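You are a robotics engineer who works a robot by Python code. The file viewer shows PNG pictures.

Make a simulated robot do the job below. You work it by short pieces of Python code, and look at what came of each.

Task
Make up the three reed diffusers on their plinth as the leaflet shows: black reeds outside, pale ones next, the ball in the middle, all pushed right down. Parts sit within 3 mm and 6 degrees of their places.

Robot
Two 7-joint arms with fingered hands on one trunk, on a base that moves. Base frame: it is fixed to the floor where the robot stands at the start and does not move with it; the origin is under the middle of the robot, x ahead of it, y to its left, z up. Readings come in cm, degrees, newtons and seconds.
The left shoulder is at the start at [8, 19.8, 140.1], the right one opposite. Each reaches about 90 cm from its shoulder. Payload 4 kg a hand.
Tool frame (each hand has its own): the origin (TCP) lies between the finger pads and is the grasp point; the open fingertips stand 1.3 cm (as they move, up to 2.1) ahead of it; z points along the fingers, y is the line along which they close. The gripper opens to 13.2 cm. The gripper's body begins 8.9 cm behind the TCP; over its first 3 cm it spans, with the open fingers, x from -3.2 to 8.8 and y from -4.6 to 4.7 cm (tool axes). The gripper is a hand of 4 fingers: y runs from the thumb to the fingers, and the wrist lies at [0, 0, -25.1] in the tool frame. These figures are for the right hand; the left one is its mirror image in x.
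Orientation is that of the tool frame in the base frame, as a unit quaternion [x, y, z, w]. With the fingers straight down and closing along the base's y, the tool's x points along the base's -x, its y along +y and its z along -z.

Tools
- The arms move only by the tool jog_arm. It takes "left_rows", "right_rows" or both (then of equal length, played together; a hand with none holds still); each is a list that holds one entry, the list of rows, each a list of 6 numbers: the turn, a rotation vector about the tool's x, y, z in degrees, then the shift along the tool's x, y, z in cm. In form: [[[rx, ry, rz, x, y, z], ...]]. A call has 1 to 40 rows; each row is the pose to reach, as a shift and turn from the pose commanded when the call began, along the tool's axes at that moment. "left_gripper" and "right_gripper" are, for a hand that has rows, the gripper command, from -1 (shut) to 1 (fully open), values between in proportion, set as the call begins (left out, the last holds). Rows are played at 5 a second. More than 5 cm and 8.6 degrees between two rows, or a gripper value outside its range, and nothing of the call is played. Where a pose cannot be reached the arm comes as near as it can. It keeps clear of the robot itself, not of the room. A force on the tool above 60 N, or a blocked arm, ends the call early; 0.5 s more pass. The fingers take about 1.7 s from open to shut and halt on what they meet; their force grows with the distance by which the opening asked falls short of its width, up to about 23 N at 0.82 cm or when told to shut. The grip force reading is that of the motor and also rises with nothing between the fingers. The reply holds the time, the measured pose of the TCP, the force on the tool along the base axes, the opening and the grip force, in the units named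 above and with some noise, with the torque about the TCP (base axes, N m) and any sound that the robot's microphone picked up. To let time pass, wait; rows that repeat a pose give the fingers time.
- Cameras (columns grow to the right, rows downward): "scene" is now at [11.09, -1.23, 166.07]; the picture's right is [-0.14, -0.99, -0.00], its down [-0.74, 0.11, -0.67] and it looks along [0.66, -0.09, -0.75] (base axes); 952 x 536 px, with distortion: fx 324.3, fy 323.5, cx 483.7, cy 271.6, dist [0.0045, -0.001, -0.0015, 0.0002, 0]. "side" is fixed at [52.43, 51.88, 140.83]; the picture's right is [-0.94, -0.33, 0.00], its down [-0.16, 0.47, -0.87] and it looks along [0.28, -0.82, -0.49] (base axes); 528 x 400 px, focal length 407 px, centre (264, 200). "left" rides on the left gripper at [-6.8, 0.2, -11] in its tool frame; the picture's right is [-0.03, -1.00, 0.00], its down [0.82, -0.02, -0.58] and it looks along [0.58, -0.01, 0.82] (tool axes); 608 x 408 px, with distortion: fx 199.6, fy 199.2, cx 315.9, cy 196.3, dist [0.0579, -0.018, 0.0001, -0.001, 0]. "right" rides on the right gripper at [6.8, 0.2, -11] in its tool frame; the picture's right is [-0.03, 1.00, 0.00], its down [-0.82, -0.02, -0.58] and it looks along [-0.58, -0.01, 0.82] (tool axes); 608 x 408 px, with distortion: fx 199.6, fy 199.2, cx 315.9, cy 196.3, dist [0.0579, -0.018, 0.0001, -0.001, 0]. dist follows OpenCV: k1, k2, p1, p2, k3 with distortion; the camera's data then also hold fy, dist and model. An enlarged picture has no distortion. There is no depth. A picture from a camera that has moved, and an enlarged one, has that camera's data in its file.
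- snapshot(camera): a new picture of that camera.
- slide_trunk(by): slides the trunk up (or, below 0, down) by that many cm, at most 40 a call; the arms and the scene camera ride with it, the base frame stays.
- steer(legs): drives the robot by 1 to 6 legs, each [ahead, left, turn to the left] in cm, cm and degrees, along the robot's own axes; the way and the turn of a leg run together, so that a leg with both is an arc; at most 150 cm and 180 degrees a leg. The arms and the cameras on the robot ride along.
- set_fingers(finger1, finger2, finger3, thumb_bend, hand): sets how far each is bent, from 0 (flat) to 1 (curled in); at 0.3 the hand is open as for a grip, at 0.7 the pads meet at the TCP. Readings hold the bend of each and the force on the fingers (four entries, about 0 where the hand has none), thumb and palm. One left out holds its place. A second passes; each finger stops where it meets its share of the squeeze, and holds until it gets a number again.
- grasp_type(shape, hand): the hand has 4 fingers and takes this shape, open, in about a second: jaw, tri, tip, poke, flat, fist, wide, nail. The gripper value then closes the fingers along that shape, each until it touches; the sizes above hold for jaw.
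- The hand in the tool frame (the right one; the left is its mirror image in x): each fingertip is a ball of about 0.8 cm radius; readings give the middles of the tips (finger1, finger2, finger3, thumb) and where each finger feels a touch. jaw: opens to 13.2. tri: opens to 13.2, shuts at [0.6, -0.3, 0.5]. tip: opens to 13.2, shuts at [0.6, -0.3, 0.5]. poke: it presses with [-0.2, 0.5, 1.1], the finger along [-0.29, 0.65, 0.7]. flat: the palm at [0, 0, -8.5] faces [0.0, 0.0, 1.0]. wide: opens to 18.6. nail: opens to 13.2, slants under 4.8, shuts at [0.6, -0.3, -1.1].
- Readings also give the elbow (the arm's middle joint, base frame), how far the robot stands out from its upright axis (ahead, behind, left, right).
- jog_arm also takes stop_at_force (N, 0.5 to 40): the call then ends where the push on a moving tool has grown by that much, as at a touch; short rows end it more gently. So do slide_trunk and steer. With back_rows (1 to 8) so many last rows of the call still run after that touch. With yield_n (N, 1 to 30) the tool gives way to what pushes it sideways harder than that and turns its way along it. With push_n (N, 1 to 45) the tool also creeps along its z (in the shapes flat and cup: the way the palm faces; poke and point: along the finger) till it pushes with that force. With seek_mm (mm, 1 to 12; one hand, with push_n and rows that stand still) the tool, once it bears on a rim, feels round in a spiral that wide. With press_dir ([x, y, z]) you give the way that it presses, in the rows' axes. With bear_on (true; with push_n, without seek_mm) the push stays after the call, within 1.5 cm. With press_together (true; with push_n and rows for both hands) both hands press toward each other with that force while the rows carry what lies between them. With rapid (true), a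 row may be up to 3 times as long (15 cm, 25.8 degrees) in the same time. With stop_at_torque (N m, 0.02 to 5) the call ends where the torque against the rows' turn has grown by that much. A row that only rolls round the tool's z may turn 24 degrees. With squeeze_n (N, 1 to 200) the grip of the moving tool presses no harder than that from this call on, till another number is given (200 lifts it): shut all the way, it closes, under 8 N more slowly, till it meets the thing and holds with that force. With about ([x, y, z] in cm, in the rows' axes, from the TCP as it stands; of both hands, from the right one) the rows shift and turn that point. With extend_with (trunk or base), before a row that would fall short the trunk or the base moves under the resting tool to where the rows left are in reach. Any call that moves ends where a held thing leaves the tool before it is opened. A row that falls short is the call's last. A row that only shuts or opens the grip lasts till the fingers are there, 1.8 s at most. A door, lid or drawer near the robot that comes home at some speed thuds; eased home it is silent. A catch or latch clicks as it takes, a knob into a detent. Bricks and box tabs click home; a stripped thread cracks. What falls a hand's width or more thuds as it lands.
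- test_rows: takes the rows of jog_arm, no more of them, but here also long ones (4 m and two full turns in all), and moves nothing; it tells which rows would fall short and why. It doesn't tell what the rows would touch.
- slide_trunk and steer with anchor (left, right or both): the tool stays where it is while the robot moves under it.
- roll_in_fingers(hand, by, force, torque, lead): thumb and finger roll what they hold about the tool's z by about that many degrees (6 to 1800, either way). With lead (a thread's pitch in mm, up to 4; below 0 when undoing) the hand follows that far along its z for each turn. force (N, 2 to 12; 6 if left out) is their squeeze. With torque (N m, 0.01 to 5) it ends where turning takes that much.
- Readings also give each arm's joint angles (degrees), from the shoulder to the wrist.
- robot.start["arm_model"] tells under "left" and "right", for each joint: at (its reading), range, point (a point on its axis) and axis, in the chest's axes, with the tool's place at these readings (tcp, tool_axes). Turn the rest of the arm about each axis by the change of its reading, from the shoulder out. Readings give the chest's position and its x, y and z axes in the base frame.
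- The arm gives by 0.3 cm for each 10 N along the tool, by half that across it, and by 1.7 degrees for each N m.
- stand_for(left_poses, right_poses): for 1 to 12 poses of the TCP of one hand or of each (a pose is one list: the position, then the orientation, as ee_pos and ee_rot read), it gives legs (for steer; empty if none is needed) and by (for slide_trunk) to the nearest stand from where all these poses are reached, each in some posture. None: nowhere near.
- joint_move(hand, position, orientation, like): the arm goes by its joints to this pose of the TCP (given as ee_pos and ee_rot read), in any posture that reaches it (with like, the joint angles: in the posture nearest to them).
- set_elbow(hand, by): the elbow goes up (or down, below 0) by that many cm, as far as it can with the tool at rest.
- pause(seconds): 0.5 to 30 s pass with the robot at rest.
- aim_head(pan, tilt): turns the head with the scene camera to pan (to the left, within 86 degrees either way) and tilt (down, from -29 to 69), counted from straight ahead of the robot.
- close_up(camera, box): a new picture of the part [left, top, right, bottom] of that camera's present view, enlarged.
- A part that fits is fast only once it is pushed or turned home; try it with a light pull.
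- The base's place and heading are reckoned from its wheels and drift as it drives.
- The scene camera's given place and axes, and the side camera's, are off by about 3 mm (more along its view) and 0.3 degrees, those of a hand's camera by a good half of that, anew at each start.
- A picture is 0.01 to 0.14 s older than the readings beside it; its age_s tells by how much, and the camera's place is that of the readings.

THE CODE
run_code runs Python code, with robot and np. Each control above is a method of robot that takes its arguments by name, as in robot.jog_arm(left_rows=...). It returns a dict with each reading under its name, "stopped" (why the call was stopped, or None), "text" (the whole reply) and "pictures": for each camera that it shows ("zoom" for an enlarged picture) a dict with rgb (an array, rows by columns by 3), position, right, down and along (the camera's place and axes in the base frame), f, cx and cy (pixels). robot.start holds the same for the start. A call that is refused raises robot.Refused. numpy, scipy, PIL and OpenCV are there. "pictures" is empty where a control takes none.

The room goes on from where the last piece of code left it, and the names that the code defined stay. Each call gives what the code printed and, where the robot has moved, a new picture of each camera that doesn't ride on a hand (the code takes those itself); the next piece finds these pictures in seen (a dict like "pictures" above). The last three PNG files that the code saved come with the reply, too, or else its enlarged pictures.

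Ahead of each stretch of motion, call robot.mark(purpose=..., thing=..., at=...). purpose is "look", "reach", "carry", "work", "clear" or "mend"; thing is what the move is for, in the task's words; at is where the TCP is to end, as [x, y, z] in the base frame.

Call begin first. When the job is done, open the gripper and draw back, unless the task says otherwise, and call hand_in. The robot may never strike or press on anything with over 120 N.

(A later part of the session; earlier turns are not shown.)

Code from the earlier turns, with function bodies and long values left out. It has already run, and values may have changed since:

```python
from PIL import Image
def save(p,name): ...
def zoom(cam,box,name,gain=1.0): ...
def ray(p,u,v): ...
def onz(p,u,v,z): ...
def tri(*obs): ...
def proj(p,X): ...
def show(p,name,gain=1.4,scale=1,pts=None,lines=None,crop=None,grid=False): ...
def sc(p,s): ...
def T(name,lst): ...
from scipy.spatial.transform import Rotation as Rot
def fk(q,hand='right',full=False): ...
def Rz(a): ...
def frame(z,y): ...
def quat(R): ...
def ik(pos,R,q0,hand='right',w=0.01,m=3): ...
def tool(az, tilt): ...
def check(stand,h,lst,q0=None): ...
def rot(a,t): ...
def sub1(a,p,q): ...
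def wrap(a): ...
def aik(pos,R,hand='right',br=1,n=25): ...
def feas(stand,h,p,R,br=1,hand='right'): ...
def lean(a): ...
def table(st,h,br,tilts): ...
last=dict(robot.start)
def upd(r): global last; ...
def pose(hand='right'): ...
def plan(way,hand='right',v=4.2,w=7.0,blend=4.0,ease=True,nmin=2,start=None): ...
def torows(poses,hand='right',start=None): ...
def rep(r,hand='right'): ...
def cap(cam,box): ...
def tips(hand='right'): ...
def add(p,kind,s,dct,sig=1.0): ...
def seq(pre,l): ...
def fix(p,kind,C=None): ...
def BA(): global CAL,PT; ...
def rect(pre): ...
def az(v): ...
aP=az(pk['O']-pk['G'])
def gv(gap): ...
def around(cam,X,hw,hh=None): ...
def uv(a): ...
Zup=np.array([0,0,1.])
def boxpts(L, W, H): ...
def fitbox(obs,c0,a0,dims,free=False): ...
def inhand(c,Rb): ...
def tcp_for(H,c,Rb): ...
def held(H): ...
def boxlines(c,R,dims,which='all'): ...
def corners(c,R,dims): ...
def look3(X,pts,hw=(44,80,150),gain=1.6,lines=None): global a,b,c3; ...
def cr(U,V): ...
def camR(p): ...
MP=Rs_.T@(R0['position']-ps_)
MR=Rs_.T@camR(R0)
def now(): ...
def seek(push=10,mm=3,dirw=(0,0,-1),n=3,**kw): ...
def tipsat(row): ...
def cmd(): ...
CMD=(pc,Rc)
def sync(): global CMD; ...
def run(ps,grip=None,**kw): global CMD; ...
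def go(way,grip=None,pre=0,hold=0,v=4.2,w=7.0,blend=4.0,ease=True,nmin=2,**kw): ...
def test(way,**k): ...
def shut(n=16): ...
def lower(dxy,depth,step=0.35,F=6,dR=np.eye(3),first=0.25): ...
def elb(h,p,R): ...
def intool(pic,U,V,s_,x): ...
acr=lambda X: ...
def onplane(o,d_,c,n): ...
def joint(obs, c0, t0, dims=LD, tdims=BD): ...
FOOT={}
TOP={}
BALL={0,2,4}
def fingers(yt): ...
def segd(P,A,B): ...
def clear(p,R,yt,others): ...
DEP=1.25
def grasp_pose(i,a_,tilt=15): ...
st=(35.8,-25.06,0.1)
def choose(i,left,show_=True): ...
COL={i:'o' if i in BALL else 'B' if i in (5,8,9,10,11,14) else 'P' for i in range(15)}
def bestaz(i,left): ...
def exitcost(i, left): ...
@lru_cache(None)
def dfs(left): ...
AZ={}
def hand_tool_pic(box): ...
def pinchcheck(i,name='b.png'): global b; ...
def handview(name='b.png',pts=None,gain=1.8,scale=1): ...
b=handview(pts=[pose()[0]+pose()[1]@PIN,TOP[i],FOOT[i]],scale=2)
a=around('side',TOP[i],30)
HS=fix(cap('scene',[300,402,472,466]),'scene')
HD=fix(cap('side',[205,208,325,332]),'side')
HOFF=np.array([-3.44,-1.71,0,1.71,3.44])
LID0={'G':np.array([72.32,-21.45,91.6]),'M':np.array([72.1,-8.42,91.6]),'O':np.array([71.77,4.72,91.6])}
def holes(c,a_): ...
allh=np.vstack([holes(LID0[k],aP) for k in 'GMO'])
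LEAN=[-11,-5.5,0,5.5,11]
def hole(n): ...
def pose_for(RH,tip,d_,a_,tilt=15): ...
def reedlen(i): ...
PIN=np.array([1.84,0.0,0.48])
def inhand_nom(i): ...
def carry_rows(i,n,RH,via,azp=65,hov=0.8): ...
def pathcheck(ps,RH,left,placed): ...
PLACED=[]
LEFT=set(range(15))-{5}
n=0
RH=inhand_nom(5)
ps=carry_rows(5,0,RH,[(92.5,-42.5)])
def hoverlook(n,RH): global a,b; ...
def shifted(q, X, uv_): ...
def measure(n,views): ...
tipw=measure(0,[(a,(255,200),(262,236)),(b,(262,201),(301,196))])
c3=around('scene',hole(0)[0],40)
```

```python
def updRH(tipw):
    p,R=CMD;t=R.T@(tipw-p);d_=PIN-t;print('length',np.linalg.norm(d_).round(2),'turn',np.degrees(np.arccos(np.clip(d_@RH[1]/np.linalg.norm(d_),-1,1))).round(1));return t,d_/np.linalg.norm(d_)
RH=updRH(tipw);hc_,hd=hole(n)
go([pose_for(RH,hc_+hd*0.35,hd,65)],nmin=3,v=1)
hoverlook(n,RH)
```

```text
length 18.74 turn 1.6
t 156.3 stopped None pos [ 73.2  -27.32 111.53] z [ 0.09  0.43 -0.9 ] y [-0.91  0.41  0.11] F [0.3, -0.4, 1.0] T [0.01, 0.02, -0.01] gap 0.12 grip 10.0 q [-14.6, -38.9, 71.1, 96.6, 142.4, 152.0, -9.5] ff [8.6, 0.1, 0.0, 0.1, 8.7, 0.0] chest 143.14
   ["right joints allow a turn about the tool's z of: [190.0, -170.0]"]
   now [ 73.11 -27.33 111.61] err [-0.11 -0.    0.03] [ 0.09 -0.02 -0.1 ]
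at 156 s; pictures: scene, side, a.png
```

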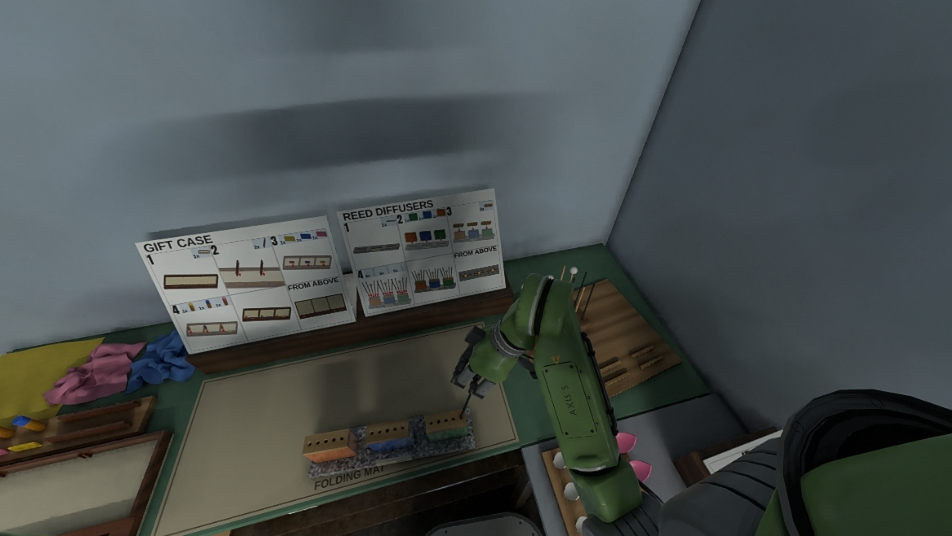

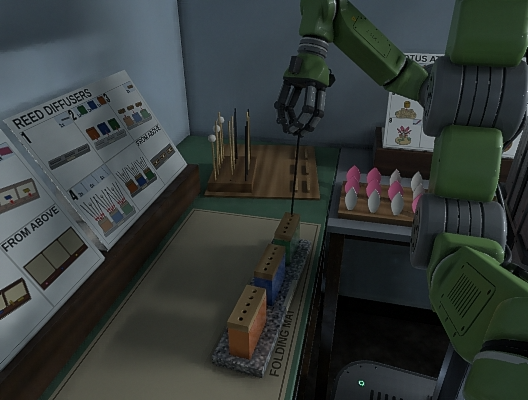

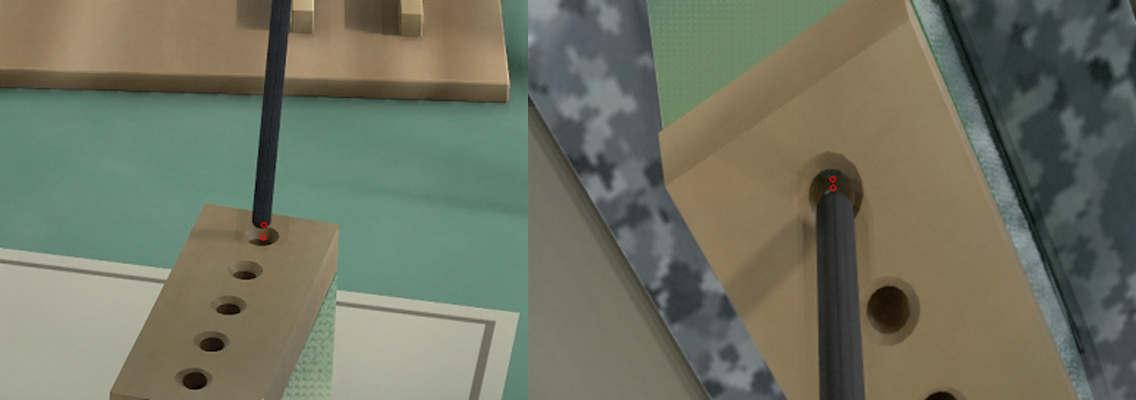

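```python
def insert(n,RH,azp,F=4,start=0.35,pre=[]):
    hc_,hd=hole(n);ss=np.r_[start-0.25,start-0.55,np.arange(start-1.0,-9.3,-0.5)]
    r=run(pre+[pose_for(RH,hc_+hd*s_,hd,azp) for s_ in ss],stop_at_force=F)
    p,R=CMD;dep=-(p+R@RH[0]-hc_)@hd;print('depth',round(dep,2));return dep
dep=insert(n,RH,65)
hc_,hd=hole(n)
a=around('side',hc_+Zup*5,55);show(a,'a.png',1.8,1,pts=[hc_,hc_+hd*11.6])
q=handview()
```

```text
t 160.8 stopped None pos [ 73.16 -25.57 102.31] z [ 0.09  0.43 -0.9 ] y [-0.91  0.41  0.11] F [0.0, 0.7, -0.5] T [0.02, -0.02, 0.04] gap 0.0 grip 5.1 q [-18.3, -32.5, 49.2, 100.8, 156.9, 129.0, 5.7] ff [0.0, 0.1, 0.0, 0.1, 0.0, 0.1] chest 143.14
   ["right joints allow a turn about the tool's z of: [170.0, -180.0]"]
   now [ 73.26 -25.51 102.42] err [0.08 0.01 0.16] [ 0.03 -0.06  0.03]
depth 9.15
at 161 s; pictures: scene, side, a.png, b.png
```

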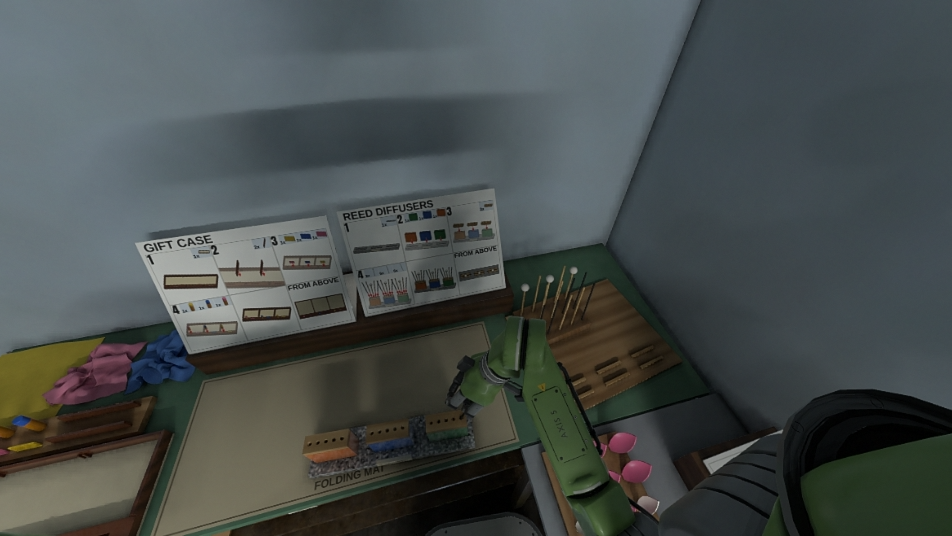

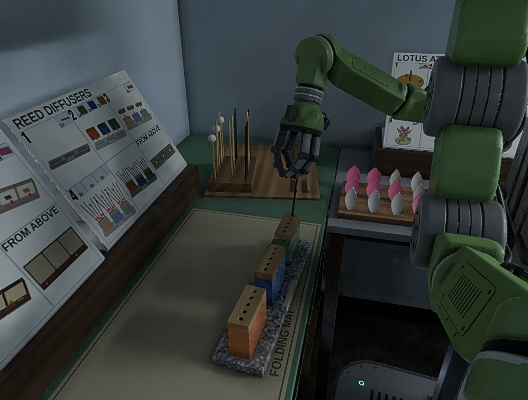

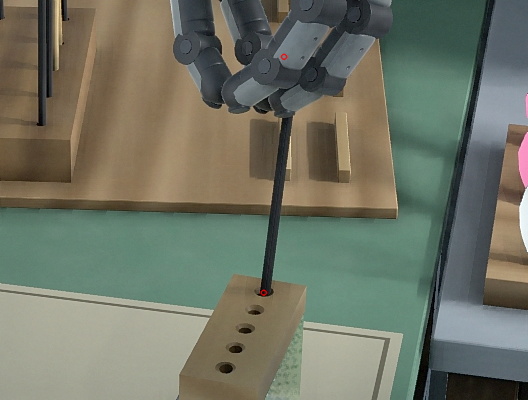

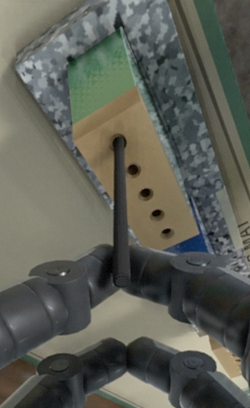

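```python
def approach(i,n_prev=None,gap=None):
    pg,Rg,u=grasp_pose(i,AZ[i]);p,R=CMD
    gap=gap or (3.9 if i in BALL else 2.0)
    top=7.6 if i in BALL else 4.3
    up=hole(n_prev)[1] if n_prev is not None else Zup
    h0=7.5 if n_prev is not None and n_prev%5==2 else 4.5
    way=[(p+up*h0,R),(pg+u*top,Rg),(pg+u*1.6,Rg)]
    ps=plan(way,start=CMD,blend=2.0,v=4.0)+[(pg+u*z,Rg) for z in (0.8,0.25,0)]
    t=robot.test_rows(right_rows=torows(ps,start=CMD))['text'].split('\n')[0]
    Q=[(p0+(p1-p0)*t_,R0_) for (p0,R0_),(p1,R1_) in zip(ps[:-1],ps[1:]) for t_ in (0,.33,.66)]
    cl=min(clear(p_,R_,gap/2+.7,LEFT-{i}) for p_,R_ in Q) if len(LEFT)>1 else 9
    print('rows',len(ps),'clear',round(cl,1),t);assert 'every row' in t and cl>0.25
    if n_prev is not None:
        robot.mark(purpose='clear',thing='reed in the lid',at=[round(float(x),1) for x in p+up*h0])
        run([CMD]*2,grip=gv(max(gap,3.7) if n_prev%5==2 else 2.0))
    robot.mark(purpose='reach',thing={'B':'black reed','P':'pale reed','o':'ball reed'}[COL[i]],at=[round(float(x),1) for x in pg])
    run(ps,grip=gv(gap))
def checkpics(i,n_prev):
    global a,b,c3
    b=around('right',pose()[0]+pose()[1]@PIN,75)
    ims=[];show(b,'tmp.png',1.8,1,pts=[TOP[i]],crop=(130,0,478,400));ims.append(np.array(Image.open('tmp.png')))
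    tops=[hole(m)[0]+hole(m)[1]*(7.75 if m%5==2 else 11.5) for m in PLACED]
    X=hole(n_prev)[0]+hole(n_prev)[1]*6
    a=around('side',X,55);show(a,'tmp.png',1.8,1,pts=tops,crop=(114,0,414,400));ims.append(np.array(Image.open('tmp.png')))
    c3=around('scene',X,80);show(c3,'tmp.png',1.8,1,pts=tops,crop=(226,68,726,468));ims.append(np.array(Image.open('tmp.png')))
    Image.fromarray(np.hstack(ims)).save('a.png');import os;os.remove('tmp.png')
PLACED=[0];approach(1,0);checkpics(1,0)
```

```text
rows 17 clear 1.3 every row is in reach
t 162.0 stopped None pos [ 73.15 -25.59 102.33] z [ 0.09  0.43 -0.9 ] y [-0.91  0.41  0.11] F [-0.3, -0.6, 0.2] T [0.02, 0.02, -0.02] gap 1.9 grip 0.0 q [-18.3, -32.5, 49.2, 100.8, 156.9, 129.0, 5.6] ff [0.1, 0.0, 0.1, 0.1, 0.1, 0.0] chest 143.14
   ["right joints allow a turn about the tool's z of: [170.0, -180.0]"]
   now [ 73.24 -25.54 102.44] err [ 0.06 -0.02  0.18] [ 0.05 -0.08  0.03]
t 166.0 stopped None pos [103.48 -48.54 102.44] z [ 0.15  0.21 -0.97] y [-0.87  0.5  -0.03] F [-1.5, 0.1, -0.1] T [0.01, -0.03, -0.01] gap 1.93 grip 0.0 q [8.9, 31.0, 29.8, 41.7, 154.4, 116.8, -16.2] ff [0.0, 0.0, 0.0, 0.0, 0.0, 0.1] chest 143.21
   ["right joints allow a turn about the tool's z of: [190.0, -160.0]"]
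   now [103.52 -48.55 102.43] err [ 0.16  0.09 -0.1 ] [-0.11 -0.11 -0.13]
at 166 s; pictures: scene, side, a.png
```

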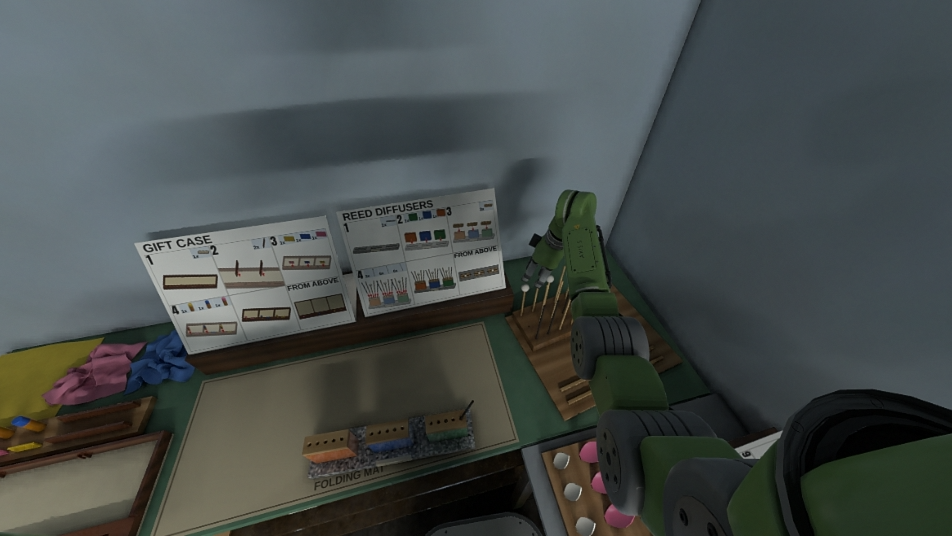

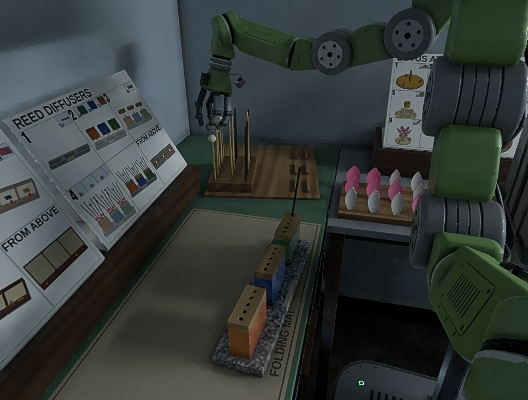

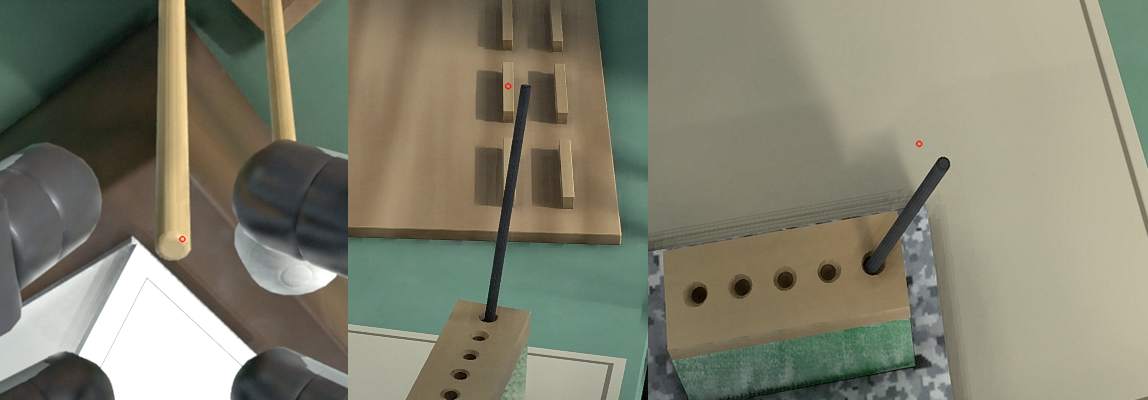

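```python
def topreport(n,X):
    hc_,hd=hole(n);v=X-hc_;L=np.linalg.norm(v);ax=uv(aP-90)
    print(n,'top',X,'out',L.round(2),'lean fan',np.degrees(np.arctan2(v@uv(aP),v[2])).round(1),'(nom',LEAN[n%5],') lean out',np.degrees(np.arcsin(v@ax/L)).round(1),'dev',np.degrees(np.arccos(v@hd/L)).round(1))
X,e=tri((a,292,86.5),(c3,522,230.5));print(e);topreport(0,X)
def pinch_offset(q,u_,v_,i):
    # where the reed's top lies in the tool frame, given its known height
    qq={**q,'position':MP,'right':MR[:,0],'down':MR[:,1],'along':MR[:,2]};o,d_=ray(qq,u_,v_)
    p,R=CMD;ut=R.T@((TOP[i]-FOOT[i])/np.linalg.norm(TOP[i]-FOOT[i]));want=PIN+ut*(0 if i in BALL else DEP)
    X=onplane(o,d_,want,ut);return X-want
print(pinch_offset(b,173+130,245,1))
z=around('side',hole(0)[0],22);show(z,'a.png',2.0,1)
z=around('scene',hole(0)[0],30);show(z,'b.png',2.0,1)
```

```text
[0.0, 0.0]
0 top [ 71.79 -27.95 102.62] out 11.42 lean fan -15.1 (nom -11 ) lean out -3.5 dev 5.4
[ 0.24 -0.01 -0.06]
at 166 s; pictures: a.png, b.png
```

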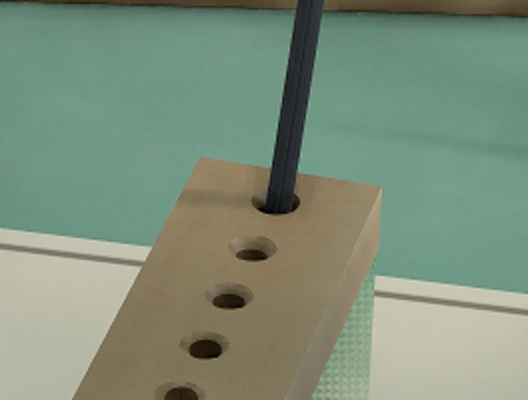

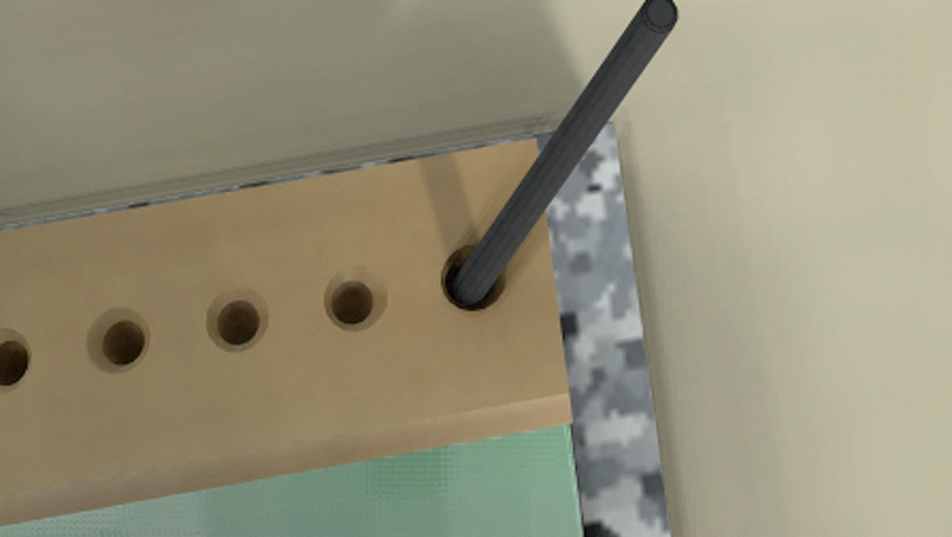

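```python
def centre_and_pinch(off):
    p,R=CMD;d_=R@off
    if np.linalg.norm(off)>0.12: run([(p+d_*0.85,R)]*2)
    run([CMD]*2,grip=-1,squeeze_n=10);ff=last['right_finger forces'];print(last['right_fingertips'])
    assert ff[0]>3 and ff[4]>3
def carry(i,n,via,azp=65,hov=0.8):
    global RH,LEFT
    LEFT=LEFT-{i};RH=inhand_nom(i);ps=carry_rows(i,n,RH,via,azp,hov)
    assert pathcheck(ps,RH,LEFT,PLACED)
    nm={'B':'black reed','P':'pale reed','o':'ball reed'}[COL[i]]+' into the '+['right outer','right inner','middle','left inner','left outer'][n%5]+' hole of the '+['green','blue','orange'][n//5]+' diffuser'
    robot.mark(purpose='carry',thing=nm,at=[round(float(x),1) for x in pose_for(RH,hole(n)[0]-hole(n)[1]*8.4,hole(n)[1],azp)[0]])
    run(ps);hoverlook(n,RH)
def hoverlook(n,RH):
    global a,b,c3
    hc_,hd=hole(n);p,R=CMD;tip=p+R@RH[0]
    a=around('side',hc_+Zup*0.6,24);b=around('right',hc_,34);c3=around('scene',hc_,36)
    ims=[]
    for q,cp in ((a,(64,0,464,400)),(b,(104,0,504,400)),(c3,(276,68,676,468))):
        show(q,'tmp.png',1.8,1,crop=cp);ims.append(np.array(Image.open('tmp.png')))
    Image.fromarray(np.hstack(ims)).save('a.png');import os;os.remove('tmp.png')
    print('pred hole',[ (proj(q,hc_)[0]+o).round().tolist() for q,o in ((a,(-64,0)),(b,(296,0)),(c3,(524,-68)))])
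A_=lambda u,v:(u+64,v);B_=lambda u,v:(u-296,v);C_=lambda u,v:(u-524,v+68)
centre_and_pinch(np.array([0.24,0,-0.06]))
n=1;carry(1,1,[(97,-44),(90,-39)])
```

```text
t 166.5 stopped None pos [103.39 -48.78 102.55] z [ 0.16  0.21 -0.96] y [-0.86  0.5  -0.03] F [-0.1, 0.1, -0.2] T [0.01, -0.01, 0.01] gap 1.93 grip 0.0 q [9.2, 30.7, 30.1, 41.9, 154.3, 117.2, -16.6] ff [0.0, 0.0, 0.0, 0.0, 0.0, 0.1] chest 143.21
   ["right joints allow a turn about the tool's z of: [190.0, -160.0]"]
   now [103.27 -48.73 102.49] err [ 0.02  0.1  -0.03] [-0.1  -0.14 -0.14]
t 168.2 stopped None pos [103.39 -48.77 102.53] z [ 0.15  0.21 -0.97] y [-0.87  0.5  -0.03] F [-0.3, 0.5, 0.1] T [0.01, 0.01, -0.03] gap 0.0 grip 5.0 q [9.1, 30.7, 30.0, 41.9, 154.3, 117.1, -16.6] ff [9.5, 0.0, 0.1, 0.0, 9.3, 0.0] chest 143.21
   ["right joints allow a turn about the tool's z of: [190.0, -160.0]"]
   now [103.27 -48.72 102.47] err [ 0.01  0.11 -0.05] [-0.11 -0.1  -0.14]
[[1.78, 0.86, 0.5], [-1.75, 0.44, 0.38], [-1.77, -0.51, 0.39], [1.8, -0.69, 0.48]]
rows 17 rack 1.1 placed 1.3 hand 2.5 every row is in reach
t 172.1 stopped None pos [ 73.15 -23.88 112.2 ] z [ 0.11  0.32 -0.94] y [-0.91  0.42  0.04] F [0.1, -0.4, -0.1] T [0.02, -0.02, -0.02] gap 0.0 grip 4.7 q [-27.0, -37.9, 77.6, 89.3, 133.0, 150.5, -1.9] ff [4.5, 0.1, 0.0, 0.0, 4.3, 0.0] chest 143.21
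   ["right joints allow a turn about the tool's z of: [180.0, -180.0]"]
   now [ 73.19 -23.78 112.06] err [ 0.07 -0.08 -0.09] [-0.07 -0.04 -0.14]
pred hole [[199.0, 222.0], [602.0, 178.0], [992.0, 206.0]]
at 172 s; pictures: scene, side, a.png
```

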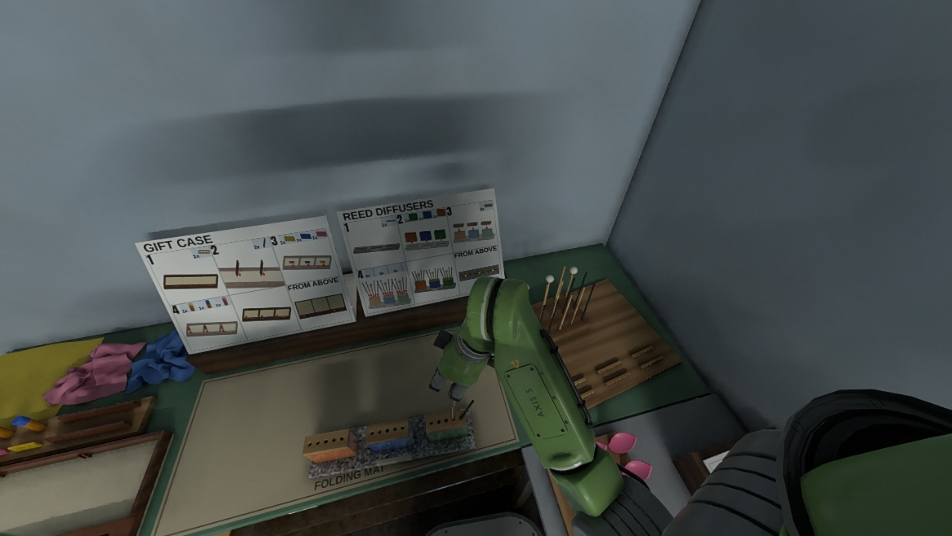

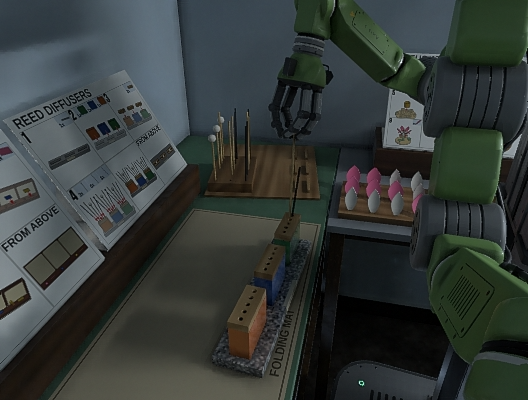

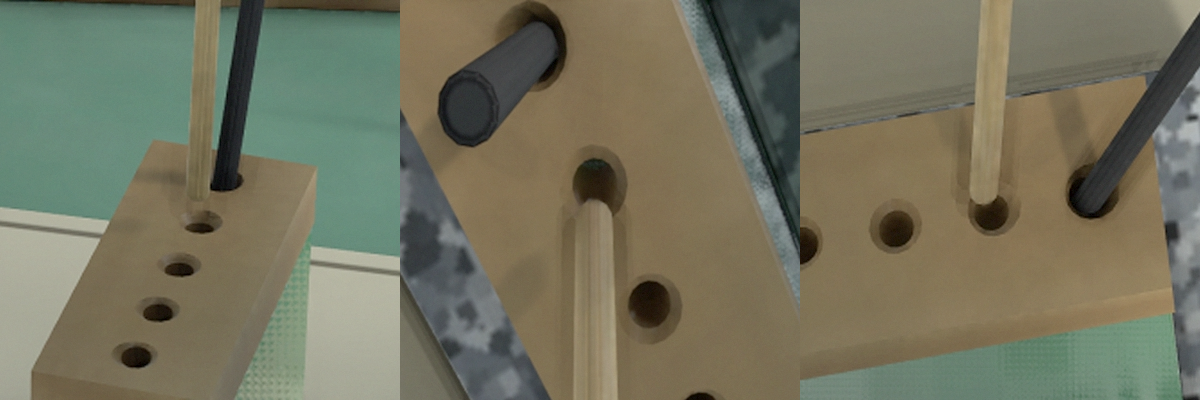

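```python
def insert(n,azp=65,F=2.5,depth=8.45):
    hc_,hd=hole(n);p,R=CMD;h0=(p+R@RH[0]-hc_)@hd
    ss=np.r_[(h0+0.4)/2,0.4,0.3,0.05,-0.3,np.linspace(-0.8,-depth+0.25,16),-depth]
    ps=[pose_for(RH,hc_+hd*s_,hd,azp) for s_ in ss]
    r=run(ps,stop_at_force=F)
    p,R=CMD;dep=-(p+R@RH[0]-hc_)@hd;print('depth',round(dep,2));return dep
def afterpics(n):
    global a,b
    hc_,hd=hole(n);ims=[]
    a=around('side',hc_+Zup*5,55);show(a,'tmp.png',1.8,1,crop=(114,0,414,400));ims.append(np.array(Image.open('tmp.png')))
    b=fix(cap('right',[200,0,430,230]),'right');show(b,'tmp.png',1.8,1,crop=(180,0,430,400));ims.append(np.array(Image.open('tmp.png')))
    Image.fromarray(np.hstack(ims)).save('a.png');import os;os.remove('tmp.png')
tipw=measure(n,[(a,A_(197,194),A_(200,221)),(b,B_(595,217),B_(600,179)),(c3,C_(984,193),C_(993,211))])
RH=updRH(tipw)
insert(n);afterpics(n)
```

```text
tip-hole [0.11 0.1  0.71] along 0.7 off [0.11 0.17 0.02] [0.05, 0.07, 0.02]
length 18.85 turn 0.6
t 177.0 stopped None pos [ 73.05 -22.88 103.1 ] z [ 0.1   0.32 -0.94] y [-0.91  0.42  0.04] F [0.4, 0.1, 1.6] T [-0.05, 0.01, 0.01] gap 0.0 grip 4.3 q [-28.9, -31.9, 56.2, 94.8, 145.6, 131.2, 11.4] ff [4.4, 0.1, 0.0, 0.1, 4.3, 0.0] chest 143.29
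   ["right joints allow a turn about the tool's z of: [170.0, -190.0]"]
   now [ 72.98 -22.92 103.09] err [-0.13 -0.1   0.05] [-0.1  -0.23 -0.32]
depth 8.45
at 177 s; pictures: scene, side, a.png
```

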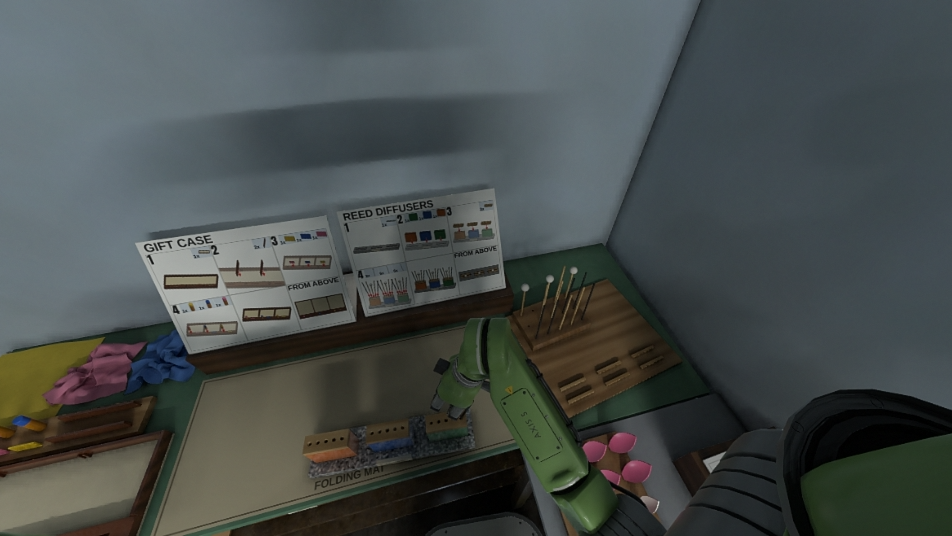

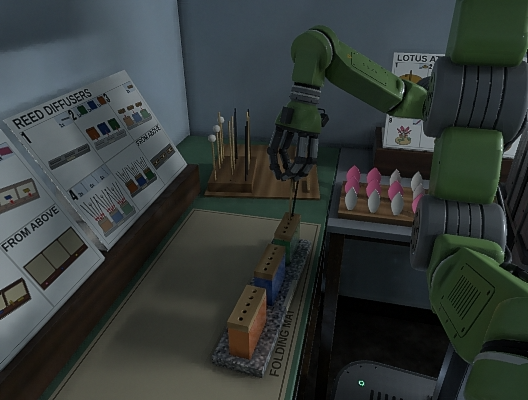

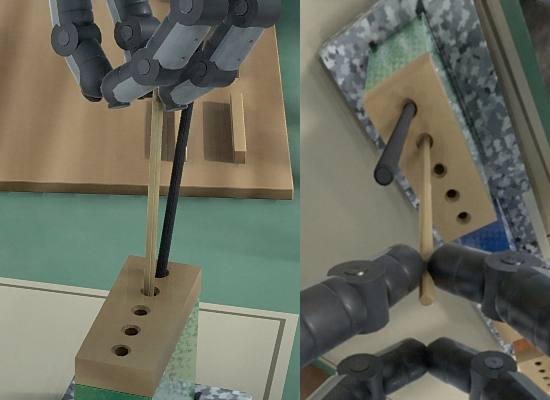

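```python
b0=around('right',pose()[0]+pose()[1]@PIN,75)
robot.mark(purpose='clear',thing='pale reed in the green diffuser',at=[73.1,-23.3,107])
run([CMD]*2,grip=gv(2.0))
b1=around('right',pose()[0]+pose()[1]@PIN,75)
ims=[]
for q in (b0,b1):
    show(q,'tmp.png',1.8,1,crop=(130,0,478,400));ims.append(np.array(Image.open('tmp.png')))
Image.fromarray(np.hstack(ims)).save('a.png');import os;os.remove('tmp.png')
```

```text
t 178.5 stopped None pos [ 73.24 -22.82 103.12] z [ 0.1   0.32 -0.94] y [-0.91  0.42  0.04] F [0.5, 0.6, -0.2] T [0.02, -0.01, -0.01] gap 1.98 grip 0.0 q [-28.9, -31.9, 56.1, 94.8, 145.7, 131.1, 11.5] ff [0.0, 0.0, 0.0, 0.0, 0.0, 0.0] chest 143.28
   ["right joints allow a turn about the tool's z of: [170.0, -190.0]"]
   now [ 73.04 -22.79 102.97] err [-0.07  0.03 -0.06] [-0.01 -0.35 -0.23]
at 179 s; pictures: scene, side, a.png
```

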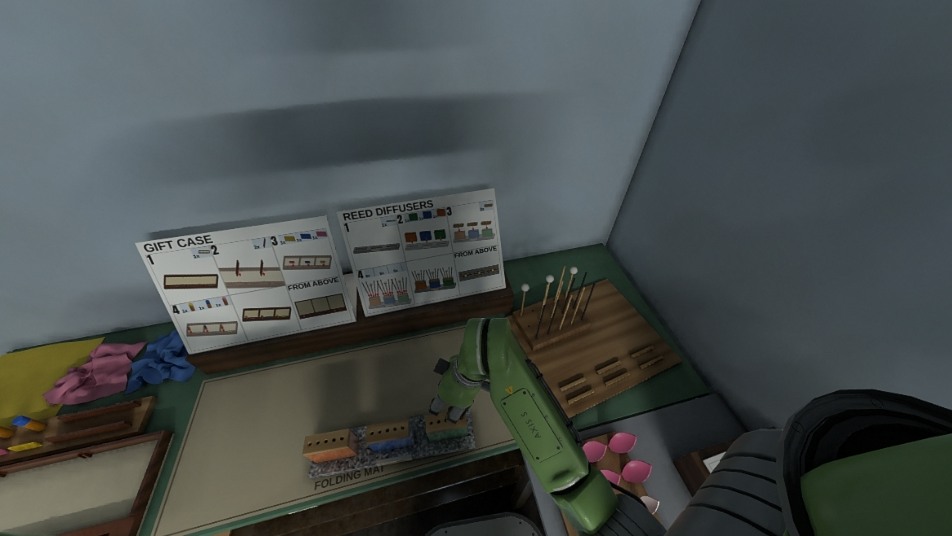

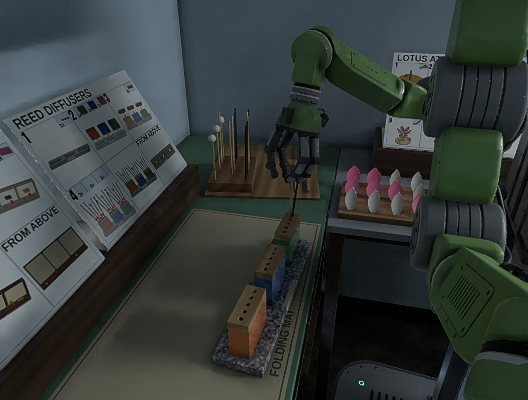

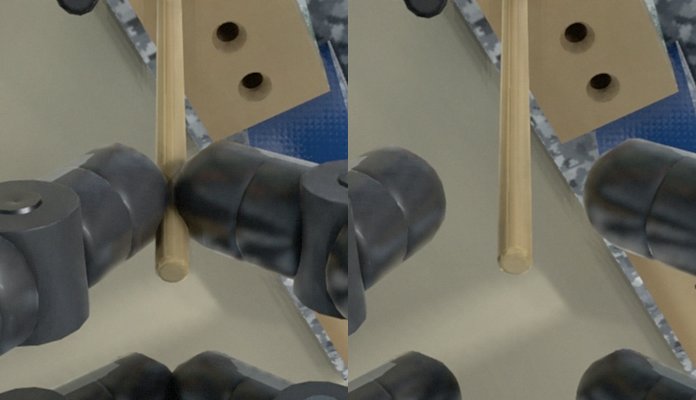

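```python
def clear2(p,R,yt,segs):
    S=fingers(yt);P=p+S[:,:3]@R.T;m=9
    for A,B,ball in segs:
        m=min(m,(segd(P,A,B-(B-A)/np.linalg.norm(B-A)*.2)-S[:,3]-.25).min())
        if ball: m=min(m,(np.linalg.norm(P-B,axis=1)-S[:,3]-1.15).min())
    return m
def nomseg(m):
    c_,d_=hole(m);return (c_,c_+d_*(7.8 if m%5==2 else 11.6),m%5==2)
PLACED=[0,1]
T0=np.array([71.79,-27.95,102.62]);h0,d0=hole(0);piv=h0-d0*1.1;u0=(T0-piv)/np.linalg.norm(T0-piv);L0_=np.linalg.norm(T0-piv)
for tl in (5,15):
  for a_ in range(-20,71,10):
    R1=Rot.align_vectors([u0],[Zup])[0].as_matrix()@tool(a_,tl);p1=T0-u0*DEP-R1@PIN
    R2=Rot.align_vectors([d0],[u0])[0].as_matrix()@R1;p2=piv+d0*(L0_-DEP)-R2@PIN
    print(tl,a_,[round(min(clear2(p+u_*z,R,yt,[nomseg(1)]) for z in (0,1,2,3)),1) for p,R,u_,yt in ((p1,R1,u0,1.8),(p2,R2,d0,0.8),(p2,R2,d0,1.5))],round(min(feas(st,143.2,p1+Zup*z,R1)[0] for z in (0,4))))
```

```text
5 -20 [np.float64(-0.3), np.float64(-0.2), np.float64(-0.2)] 25
5 -10 [np.float64(-0.4), np.float64(-0.6), np.float64(-0.7)] 25
5 0 [np.float64(-0.2), np.float64(-0.8), np.float64(-0.9)] 25
5 10 [np.float64(0.3), np.float64(-0.5), np.float64(-0.6)] 24
5 20 [np.float64(0.7), np.float64(-0.1), np.float64(-0.1)] 24
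5 30 [np.float64(0.2), np.float64(0.3), np.float64(0.3)] 24
5 40 [np.float64(-0.3), np.float64(0.7), np.float64(0.7)] 23
5 50 [np.float64(-0.5), np.float64(0.3), np.float64(0.4)] 22
5 60 [np.float64(-0.4), np.float64(0.1), np.float64(0.2)] 22
5 70 [np.float64(0.1), np.float64(-0.0), np.float64(0.1)] 22
15 -20 [np.float64(-0.4), np.float64(-0.4), np.float64(-0.4)] 28
15 -10 [np.float64(-0.4), np.float64(-0.8), np.float64(-0.8)] 29
15 0 [np.float64(-0.0), np.float64(-0.7), np.float64(-0.8)] 25
15 10 [np.float64(0.5), np.float64(-0.3), np.float64(-0.4)] 22
15 20 [np.float64(0.8), np.float64(0.1), np.float64(-0.0)] 18
15 30 [np.float64(0.3), np.float64(0.5), np.float64(0.4)] 15
15 40 [np.float64(-0.2), np.float64(0.6), np.float64(0.6)] 13
15 50 [np.float64(-0.6), np.float64(0.3), np.float64(0.3)] 11
15 60 [np.float64(-0.4), np.float64(0.0), np.float64(0.1)] 10
15 70 [np.float64(0.1), np.float64(-0.2), np.float64(-0.0)] 10
at 179 s; pictures: none, as the robot has not moved
```

```python
DP=1.05
R1=Rot.align_vectors([u0],[Zup])[0].as_matrix()@tool(25,15);p1=T0-u0*DP-R1@(PIN-[0.1,0,0])
p,R=CMD
robot.mark(purpose='mend',thing='black reed that leans in the green diffuser',at=[round(float(x),1) for x in p1])
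ps=plan([(p+hole(1)[1]*3.6,R),(p1+u0*4.2,R1),(p1+u0*1.6,R1)],start=CMD,blend=1.2,v=2.5,w=7.5)+[(p1+u0*z,R1) for z in (0.8,0.25,0)]
Q=[(p0+(p1_-p0)*t_,R0_) for (p0,R0_),(p1_,R1_) in zip(ps[:-1],ps[1:]) for t_ in (0,.5)]
cl=min(clear2(p_,R_,1.8,[nomseg(1),(h0,T0,False)]) for p_,R_ in Q);t=robot.test_rows(right_rows=torows(ps,start=CMD))['text'].split('\n')[0];print(len(ps),cl,t)
if cl>0.25 and 'every' in t:
    run(ps)
    b=around('right',pose()[0]+pose()[1]@PIN,75);show(b,'a.png',1.8,1)
```

```text
13 0.6424717590614487 every row is in reach
t 181.4 stopped None pos [ 73.18 -27.45 102.63] z [ 0.28  0.35 -0.89] y [-0.43  0.88  0.21] F [-0.5, -0.4, -0.2] T [0.02, -0.01, -0.01] gap 1.98 grip 0.0 q [-22.6, -37.6, 43.4, 113.1, 153.5, 116.7, 53.8] ff [0.0, 0.0, 0.0, 0.0, 0.1, 0.0] chest 143.26
   ["right joints allow a turn about the tool's z of: [120.0, -230.0]"]
   now [ 73.16 -27.38 102.66] err [-0.04 -0.09 -0.07] [-0.21 -0.02 -0.09]
at 181 s; pictures: scene, side, a.png
```

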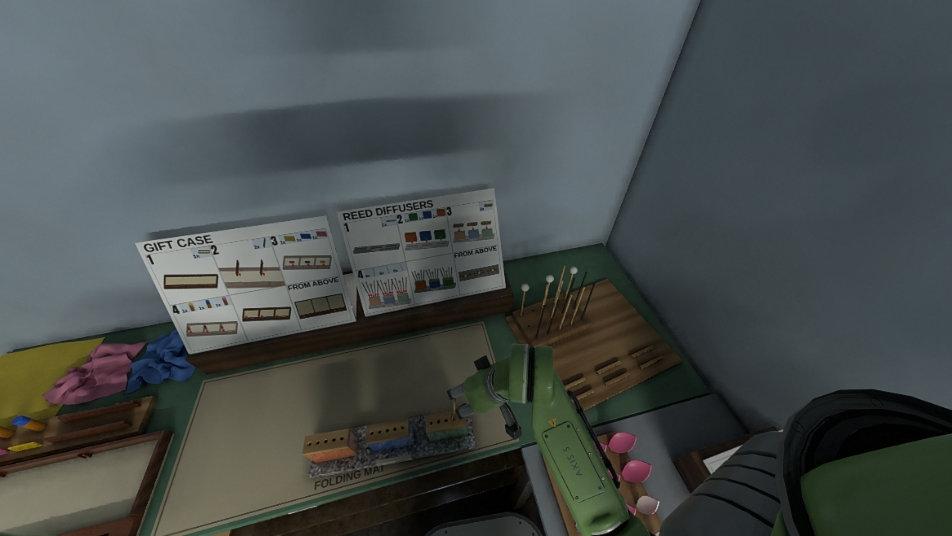

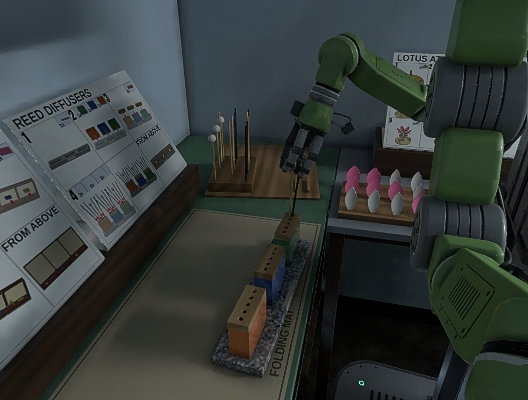

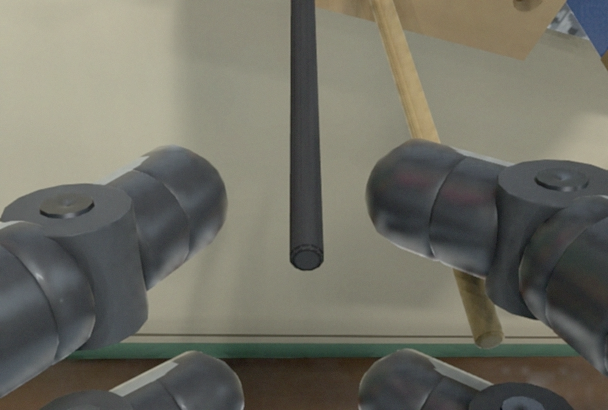

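```python
run([CMD]*2,grip=-1,squeeze_n=10)
assert last['right_finger forces'][0]>3
p,R=CMD;g0=p+R@PIN
R2=Rot.from_rotvec(d0*np.radians(10)).as_matrix()@Rot.align_vectors([d0],[u0])[0].as_matrix()@R
g2=piv+d0*(L0_-DP+0.1)+[0.1,0,0]
p2=g2-R2@PIN
ps=plan([(p+u0*0.5,R),(p2+d0*0.45,R2),(p2,R2)],start=CMD,blend=0.2,v=0.5,w=3,ease=False)
run(ps)
afterpics(0)
if last['right_finger forces'][0]>2:
    approach(0,0);checkpics(0,1)
```

```text
t 183.8 stopped None pos [ 73.17 -27.45 102.67] z [ 0.28  0.35 -0.89] y [-0.43  0.88  0.21] F [-1.1, 0.2, 2.3] T [0.01, 0.06, 0.02] gap 0.06 grip 9.5 q [-22.5, -37.6, 43.5, 113.1, 153.4, 116.8, 53.7] ff [9.7, 0.0, 0.1, 0.0, 9.4, 0.1] chest 143.27
   ["right joints allow a turn about the tool's z of: [120.0, -230.0]"]
   now [ 73.15 -27.37 102.69] err [-0.06 -0.08 -0.04] [-0.19 -0.01 -0.07]
t 185.2 stopped None pos [ 73.91 -26.18 103.1 ] z [ 0.21  0.33 -0.92] y [-0.58  0.8   0.16] F [-1.2, 0.7, 0.4] T [0.02, 0.03, 0.02] gap 0.06 grip 10.0 q [-23.6, -34.1, 48.5, 105.8, 149.1, 125.2, 40.1] ff [9.4, 0.0, 0.0, 0.0, 9.3, 0.1] chest 143.26
   ["right joints allow a turn about the tool's z of: [140.0, -220.0]"]
   now [ 73.94 -26.2  103.17] err [ 0.02 -0.    0.18] [ 0.13 -0.3  -0.03]
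rows 17 clear 4.2 every row is in reach
t 186.6 stopped None pos [ 73.9  -26.18 103.1 ] z [ 0.21  0.33 -0.92] y [-0.58  0.8   0.16] F [0.3, -0.2, -0.6] T [0.01, -0.01, -0.01] gap 2.04 grip 0.2 q [-23.7, -34.1, 48.5, 105.9, 149.1, 125.1, 40.2] ff [0.0, 0.0, 0.0, 0.0, 0.0, 0.0] chest 143.26
   ["right joints allow a turn about the tool's z of: [140.0, -220.0]"]
   now [ 73.93 -26.18 103.17] err [0.01 0.01 0.18] [ 0.14 -0.33 -0.08]
t 191.0 stopped None pos [102.93 -44.69  99.8 ] z [ 0.06  0.23 -0.97] y [-0.94  0.34  0.03] F [0.3, -0.1, 0.3] T [0.02, 0.0, -0.02] gap 3.94 grip 0.0 q [5.3, 35.3, 27.0, 33.4, 156.2, 114.1, -21.7] ff [0.0, 0.0, 0.0, 0.0, 0.1, 0.1] chest 143.2
   ["right joints allow a turn about the tool's z of: [190.0, -150.0]"]
   now [102.77 -44.59  99.85] err [-0.07  0.08  0.01] [ 0.21  0.13 -0.11]
at 191 s; pictures: scene, side, a.png
```

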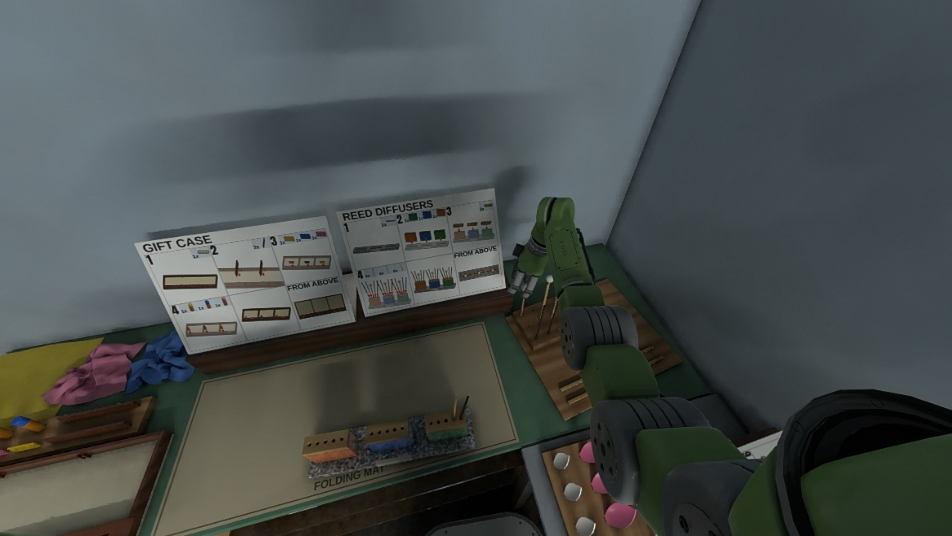

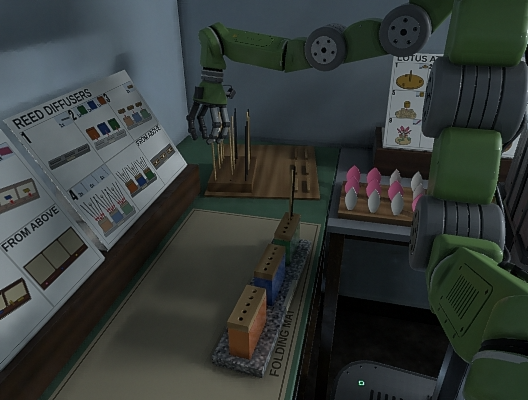

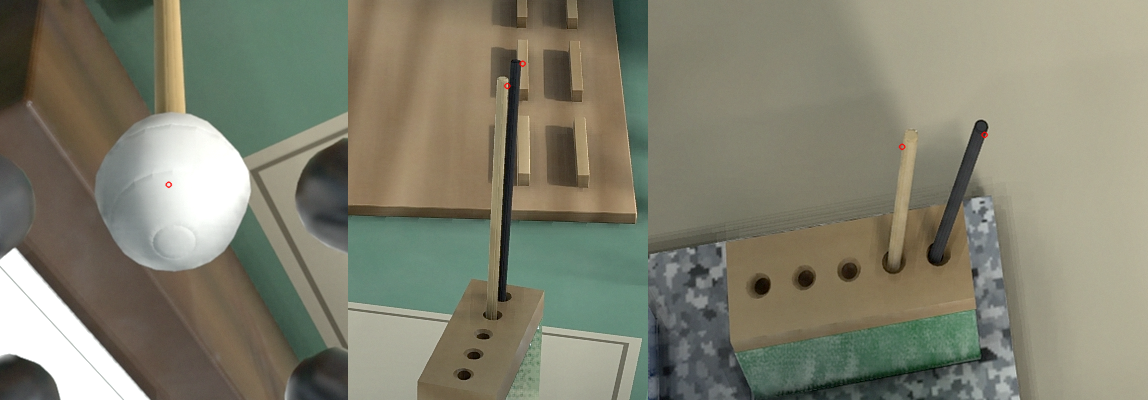

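```python
SA=lambda u,v:(a,u-348+114,v);SC=lambda u,v:(c3,u-648+226,v+68)
for m,s_,c_ in ((0,(515,62),(982,126)),(1,(502,79),(911,135))):
    X,e=tri(SA(*s_),SC(*c_));print(e,end=' ');topreport(m,X)
print(pinch_offset(b,174+130,191,0))
```

```text
[0.02, 0.02] 0 top [ 72.78 -27.11 102.93] out 11.52 lean fan -10.8 (nom -11 ) lean out 1.5 dev 1.6
[0.02, 0.02] 1 top [ 72.72 -24.68 103.17] out 11.65 lean fan -7.2 (nom -5.5 ) lean out 1.5 dev 2.3
[ 0.2   0.02 -0.05]
at 191 s; pictures: none, as the robot has not moved
```

```python
centre_and_pinch(np.array([0.2,0.02,-0.05]))
n=2;carry(0,2,[(96,-42),(90,-38)],hov=1.0)
```

```text
t 191.5 stopped None pos [102.75 -44.62  99.73] z [ 0.06  0.23 -0.97] y [-0.94  0.34  0.03] F [1.0, -1.5, -0.1] T [0.01, 0.01, 0.01] gap 3.94 grip 0.1 q [5.3, 34.9, 27.3, 33.6, 156.0, 114.4, -21.9] ff [0.0, 0.0, 0.1, 0.1, 0.0, 0.0] chest 143.2
   ["right joints allow a turn about the tool's z of: [190.0, -150.0]"]
   now [102.81 -44.69  99.8 ] err [ 0.05  0.14 -0.05] [ 0.14  0.15 -0.03]
t 193.0 stopped None pos [102.76 -44.81  99.84] z [ 0.06  0.23 -0.97] y [-0.94  0.34  0.03] F [0.4, 0.4, -0.2] T [0.0, 0.01, 0.0] gap 1.67 grip 0.0 q [5.4, 35.0, 27.2, 33.6, 156.1, 114.3, -22.0] ff [0.2, 0.0, 0.1, 0.0, 0.1, 0.0] chest 143.2
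   ["right joints allow a turn about the tool's z of: [190.0, -150.0]"]
   now [102.6  -44.83  99.82] err [-0.16 -0.01 -0.03] [ 0.18  0.21 -0.03]
[[1.78, 1.92, 0.52], [-1.81, 1.28, 0.55], [-1.82, -0.9, 0.46], [1.82, -1.91, 0.63]]
Traceback (most recent call last):
  File "code72", line 2, in <module>
    centre_and_pinch(np.array([0.2,0.02,-0.05]))
    ~~~~~~~~~~~~~~~~^^^^^^^^^^^^^^^^^^^^^^^^^^^^
  File "code65", line 6, in centre_and_pinch
    assert ff[0]>3 and ff[4]>3
           ^^^^^^^^^^^^^^^^^^^
AssertionError
at 193 s; pictures: scene, side
```

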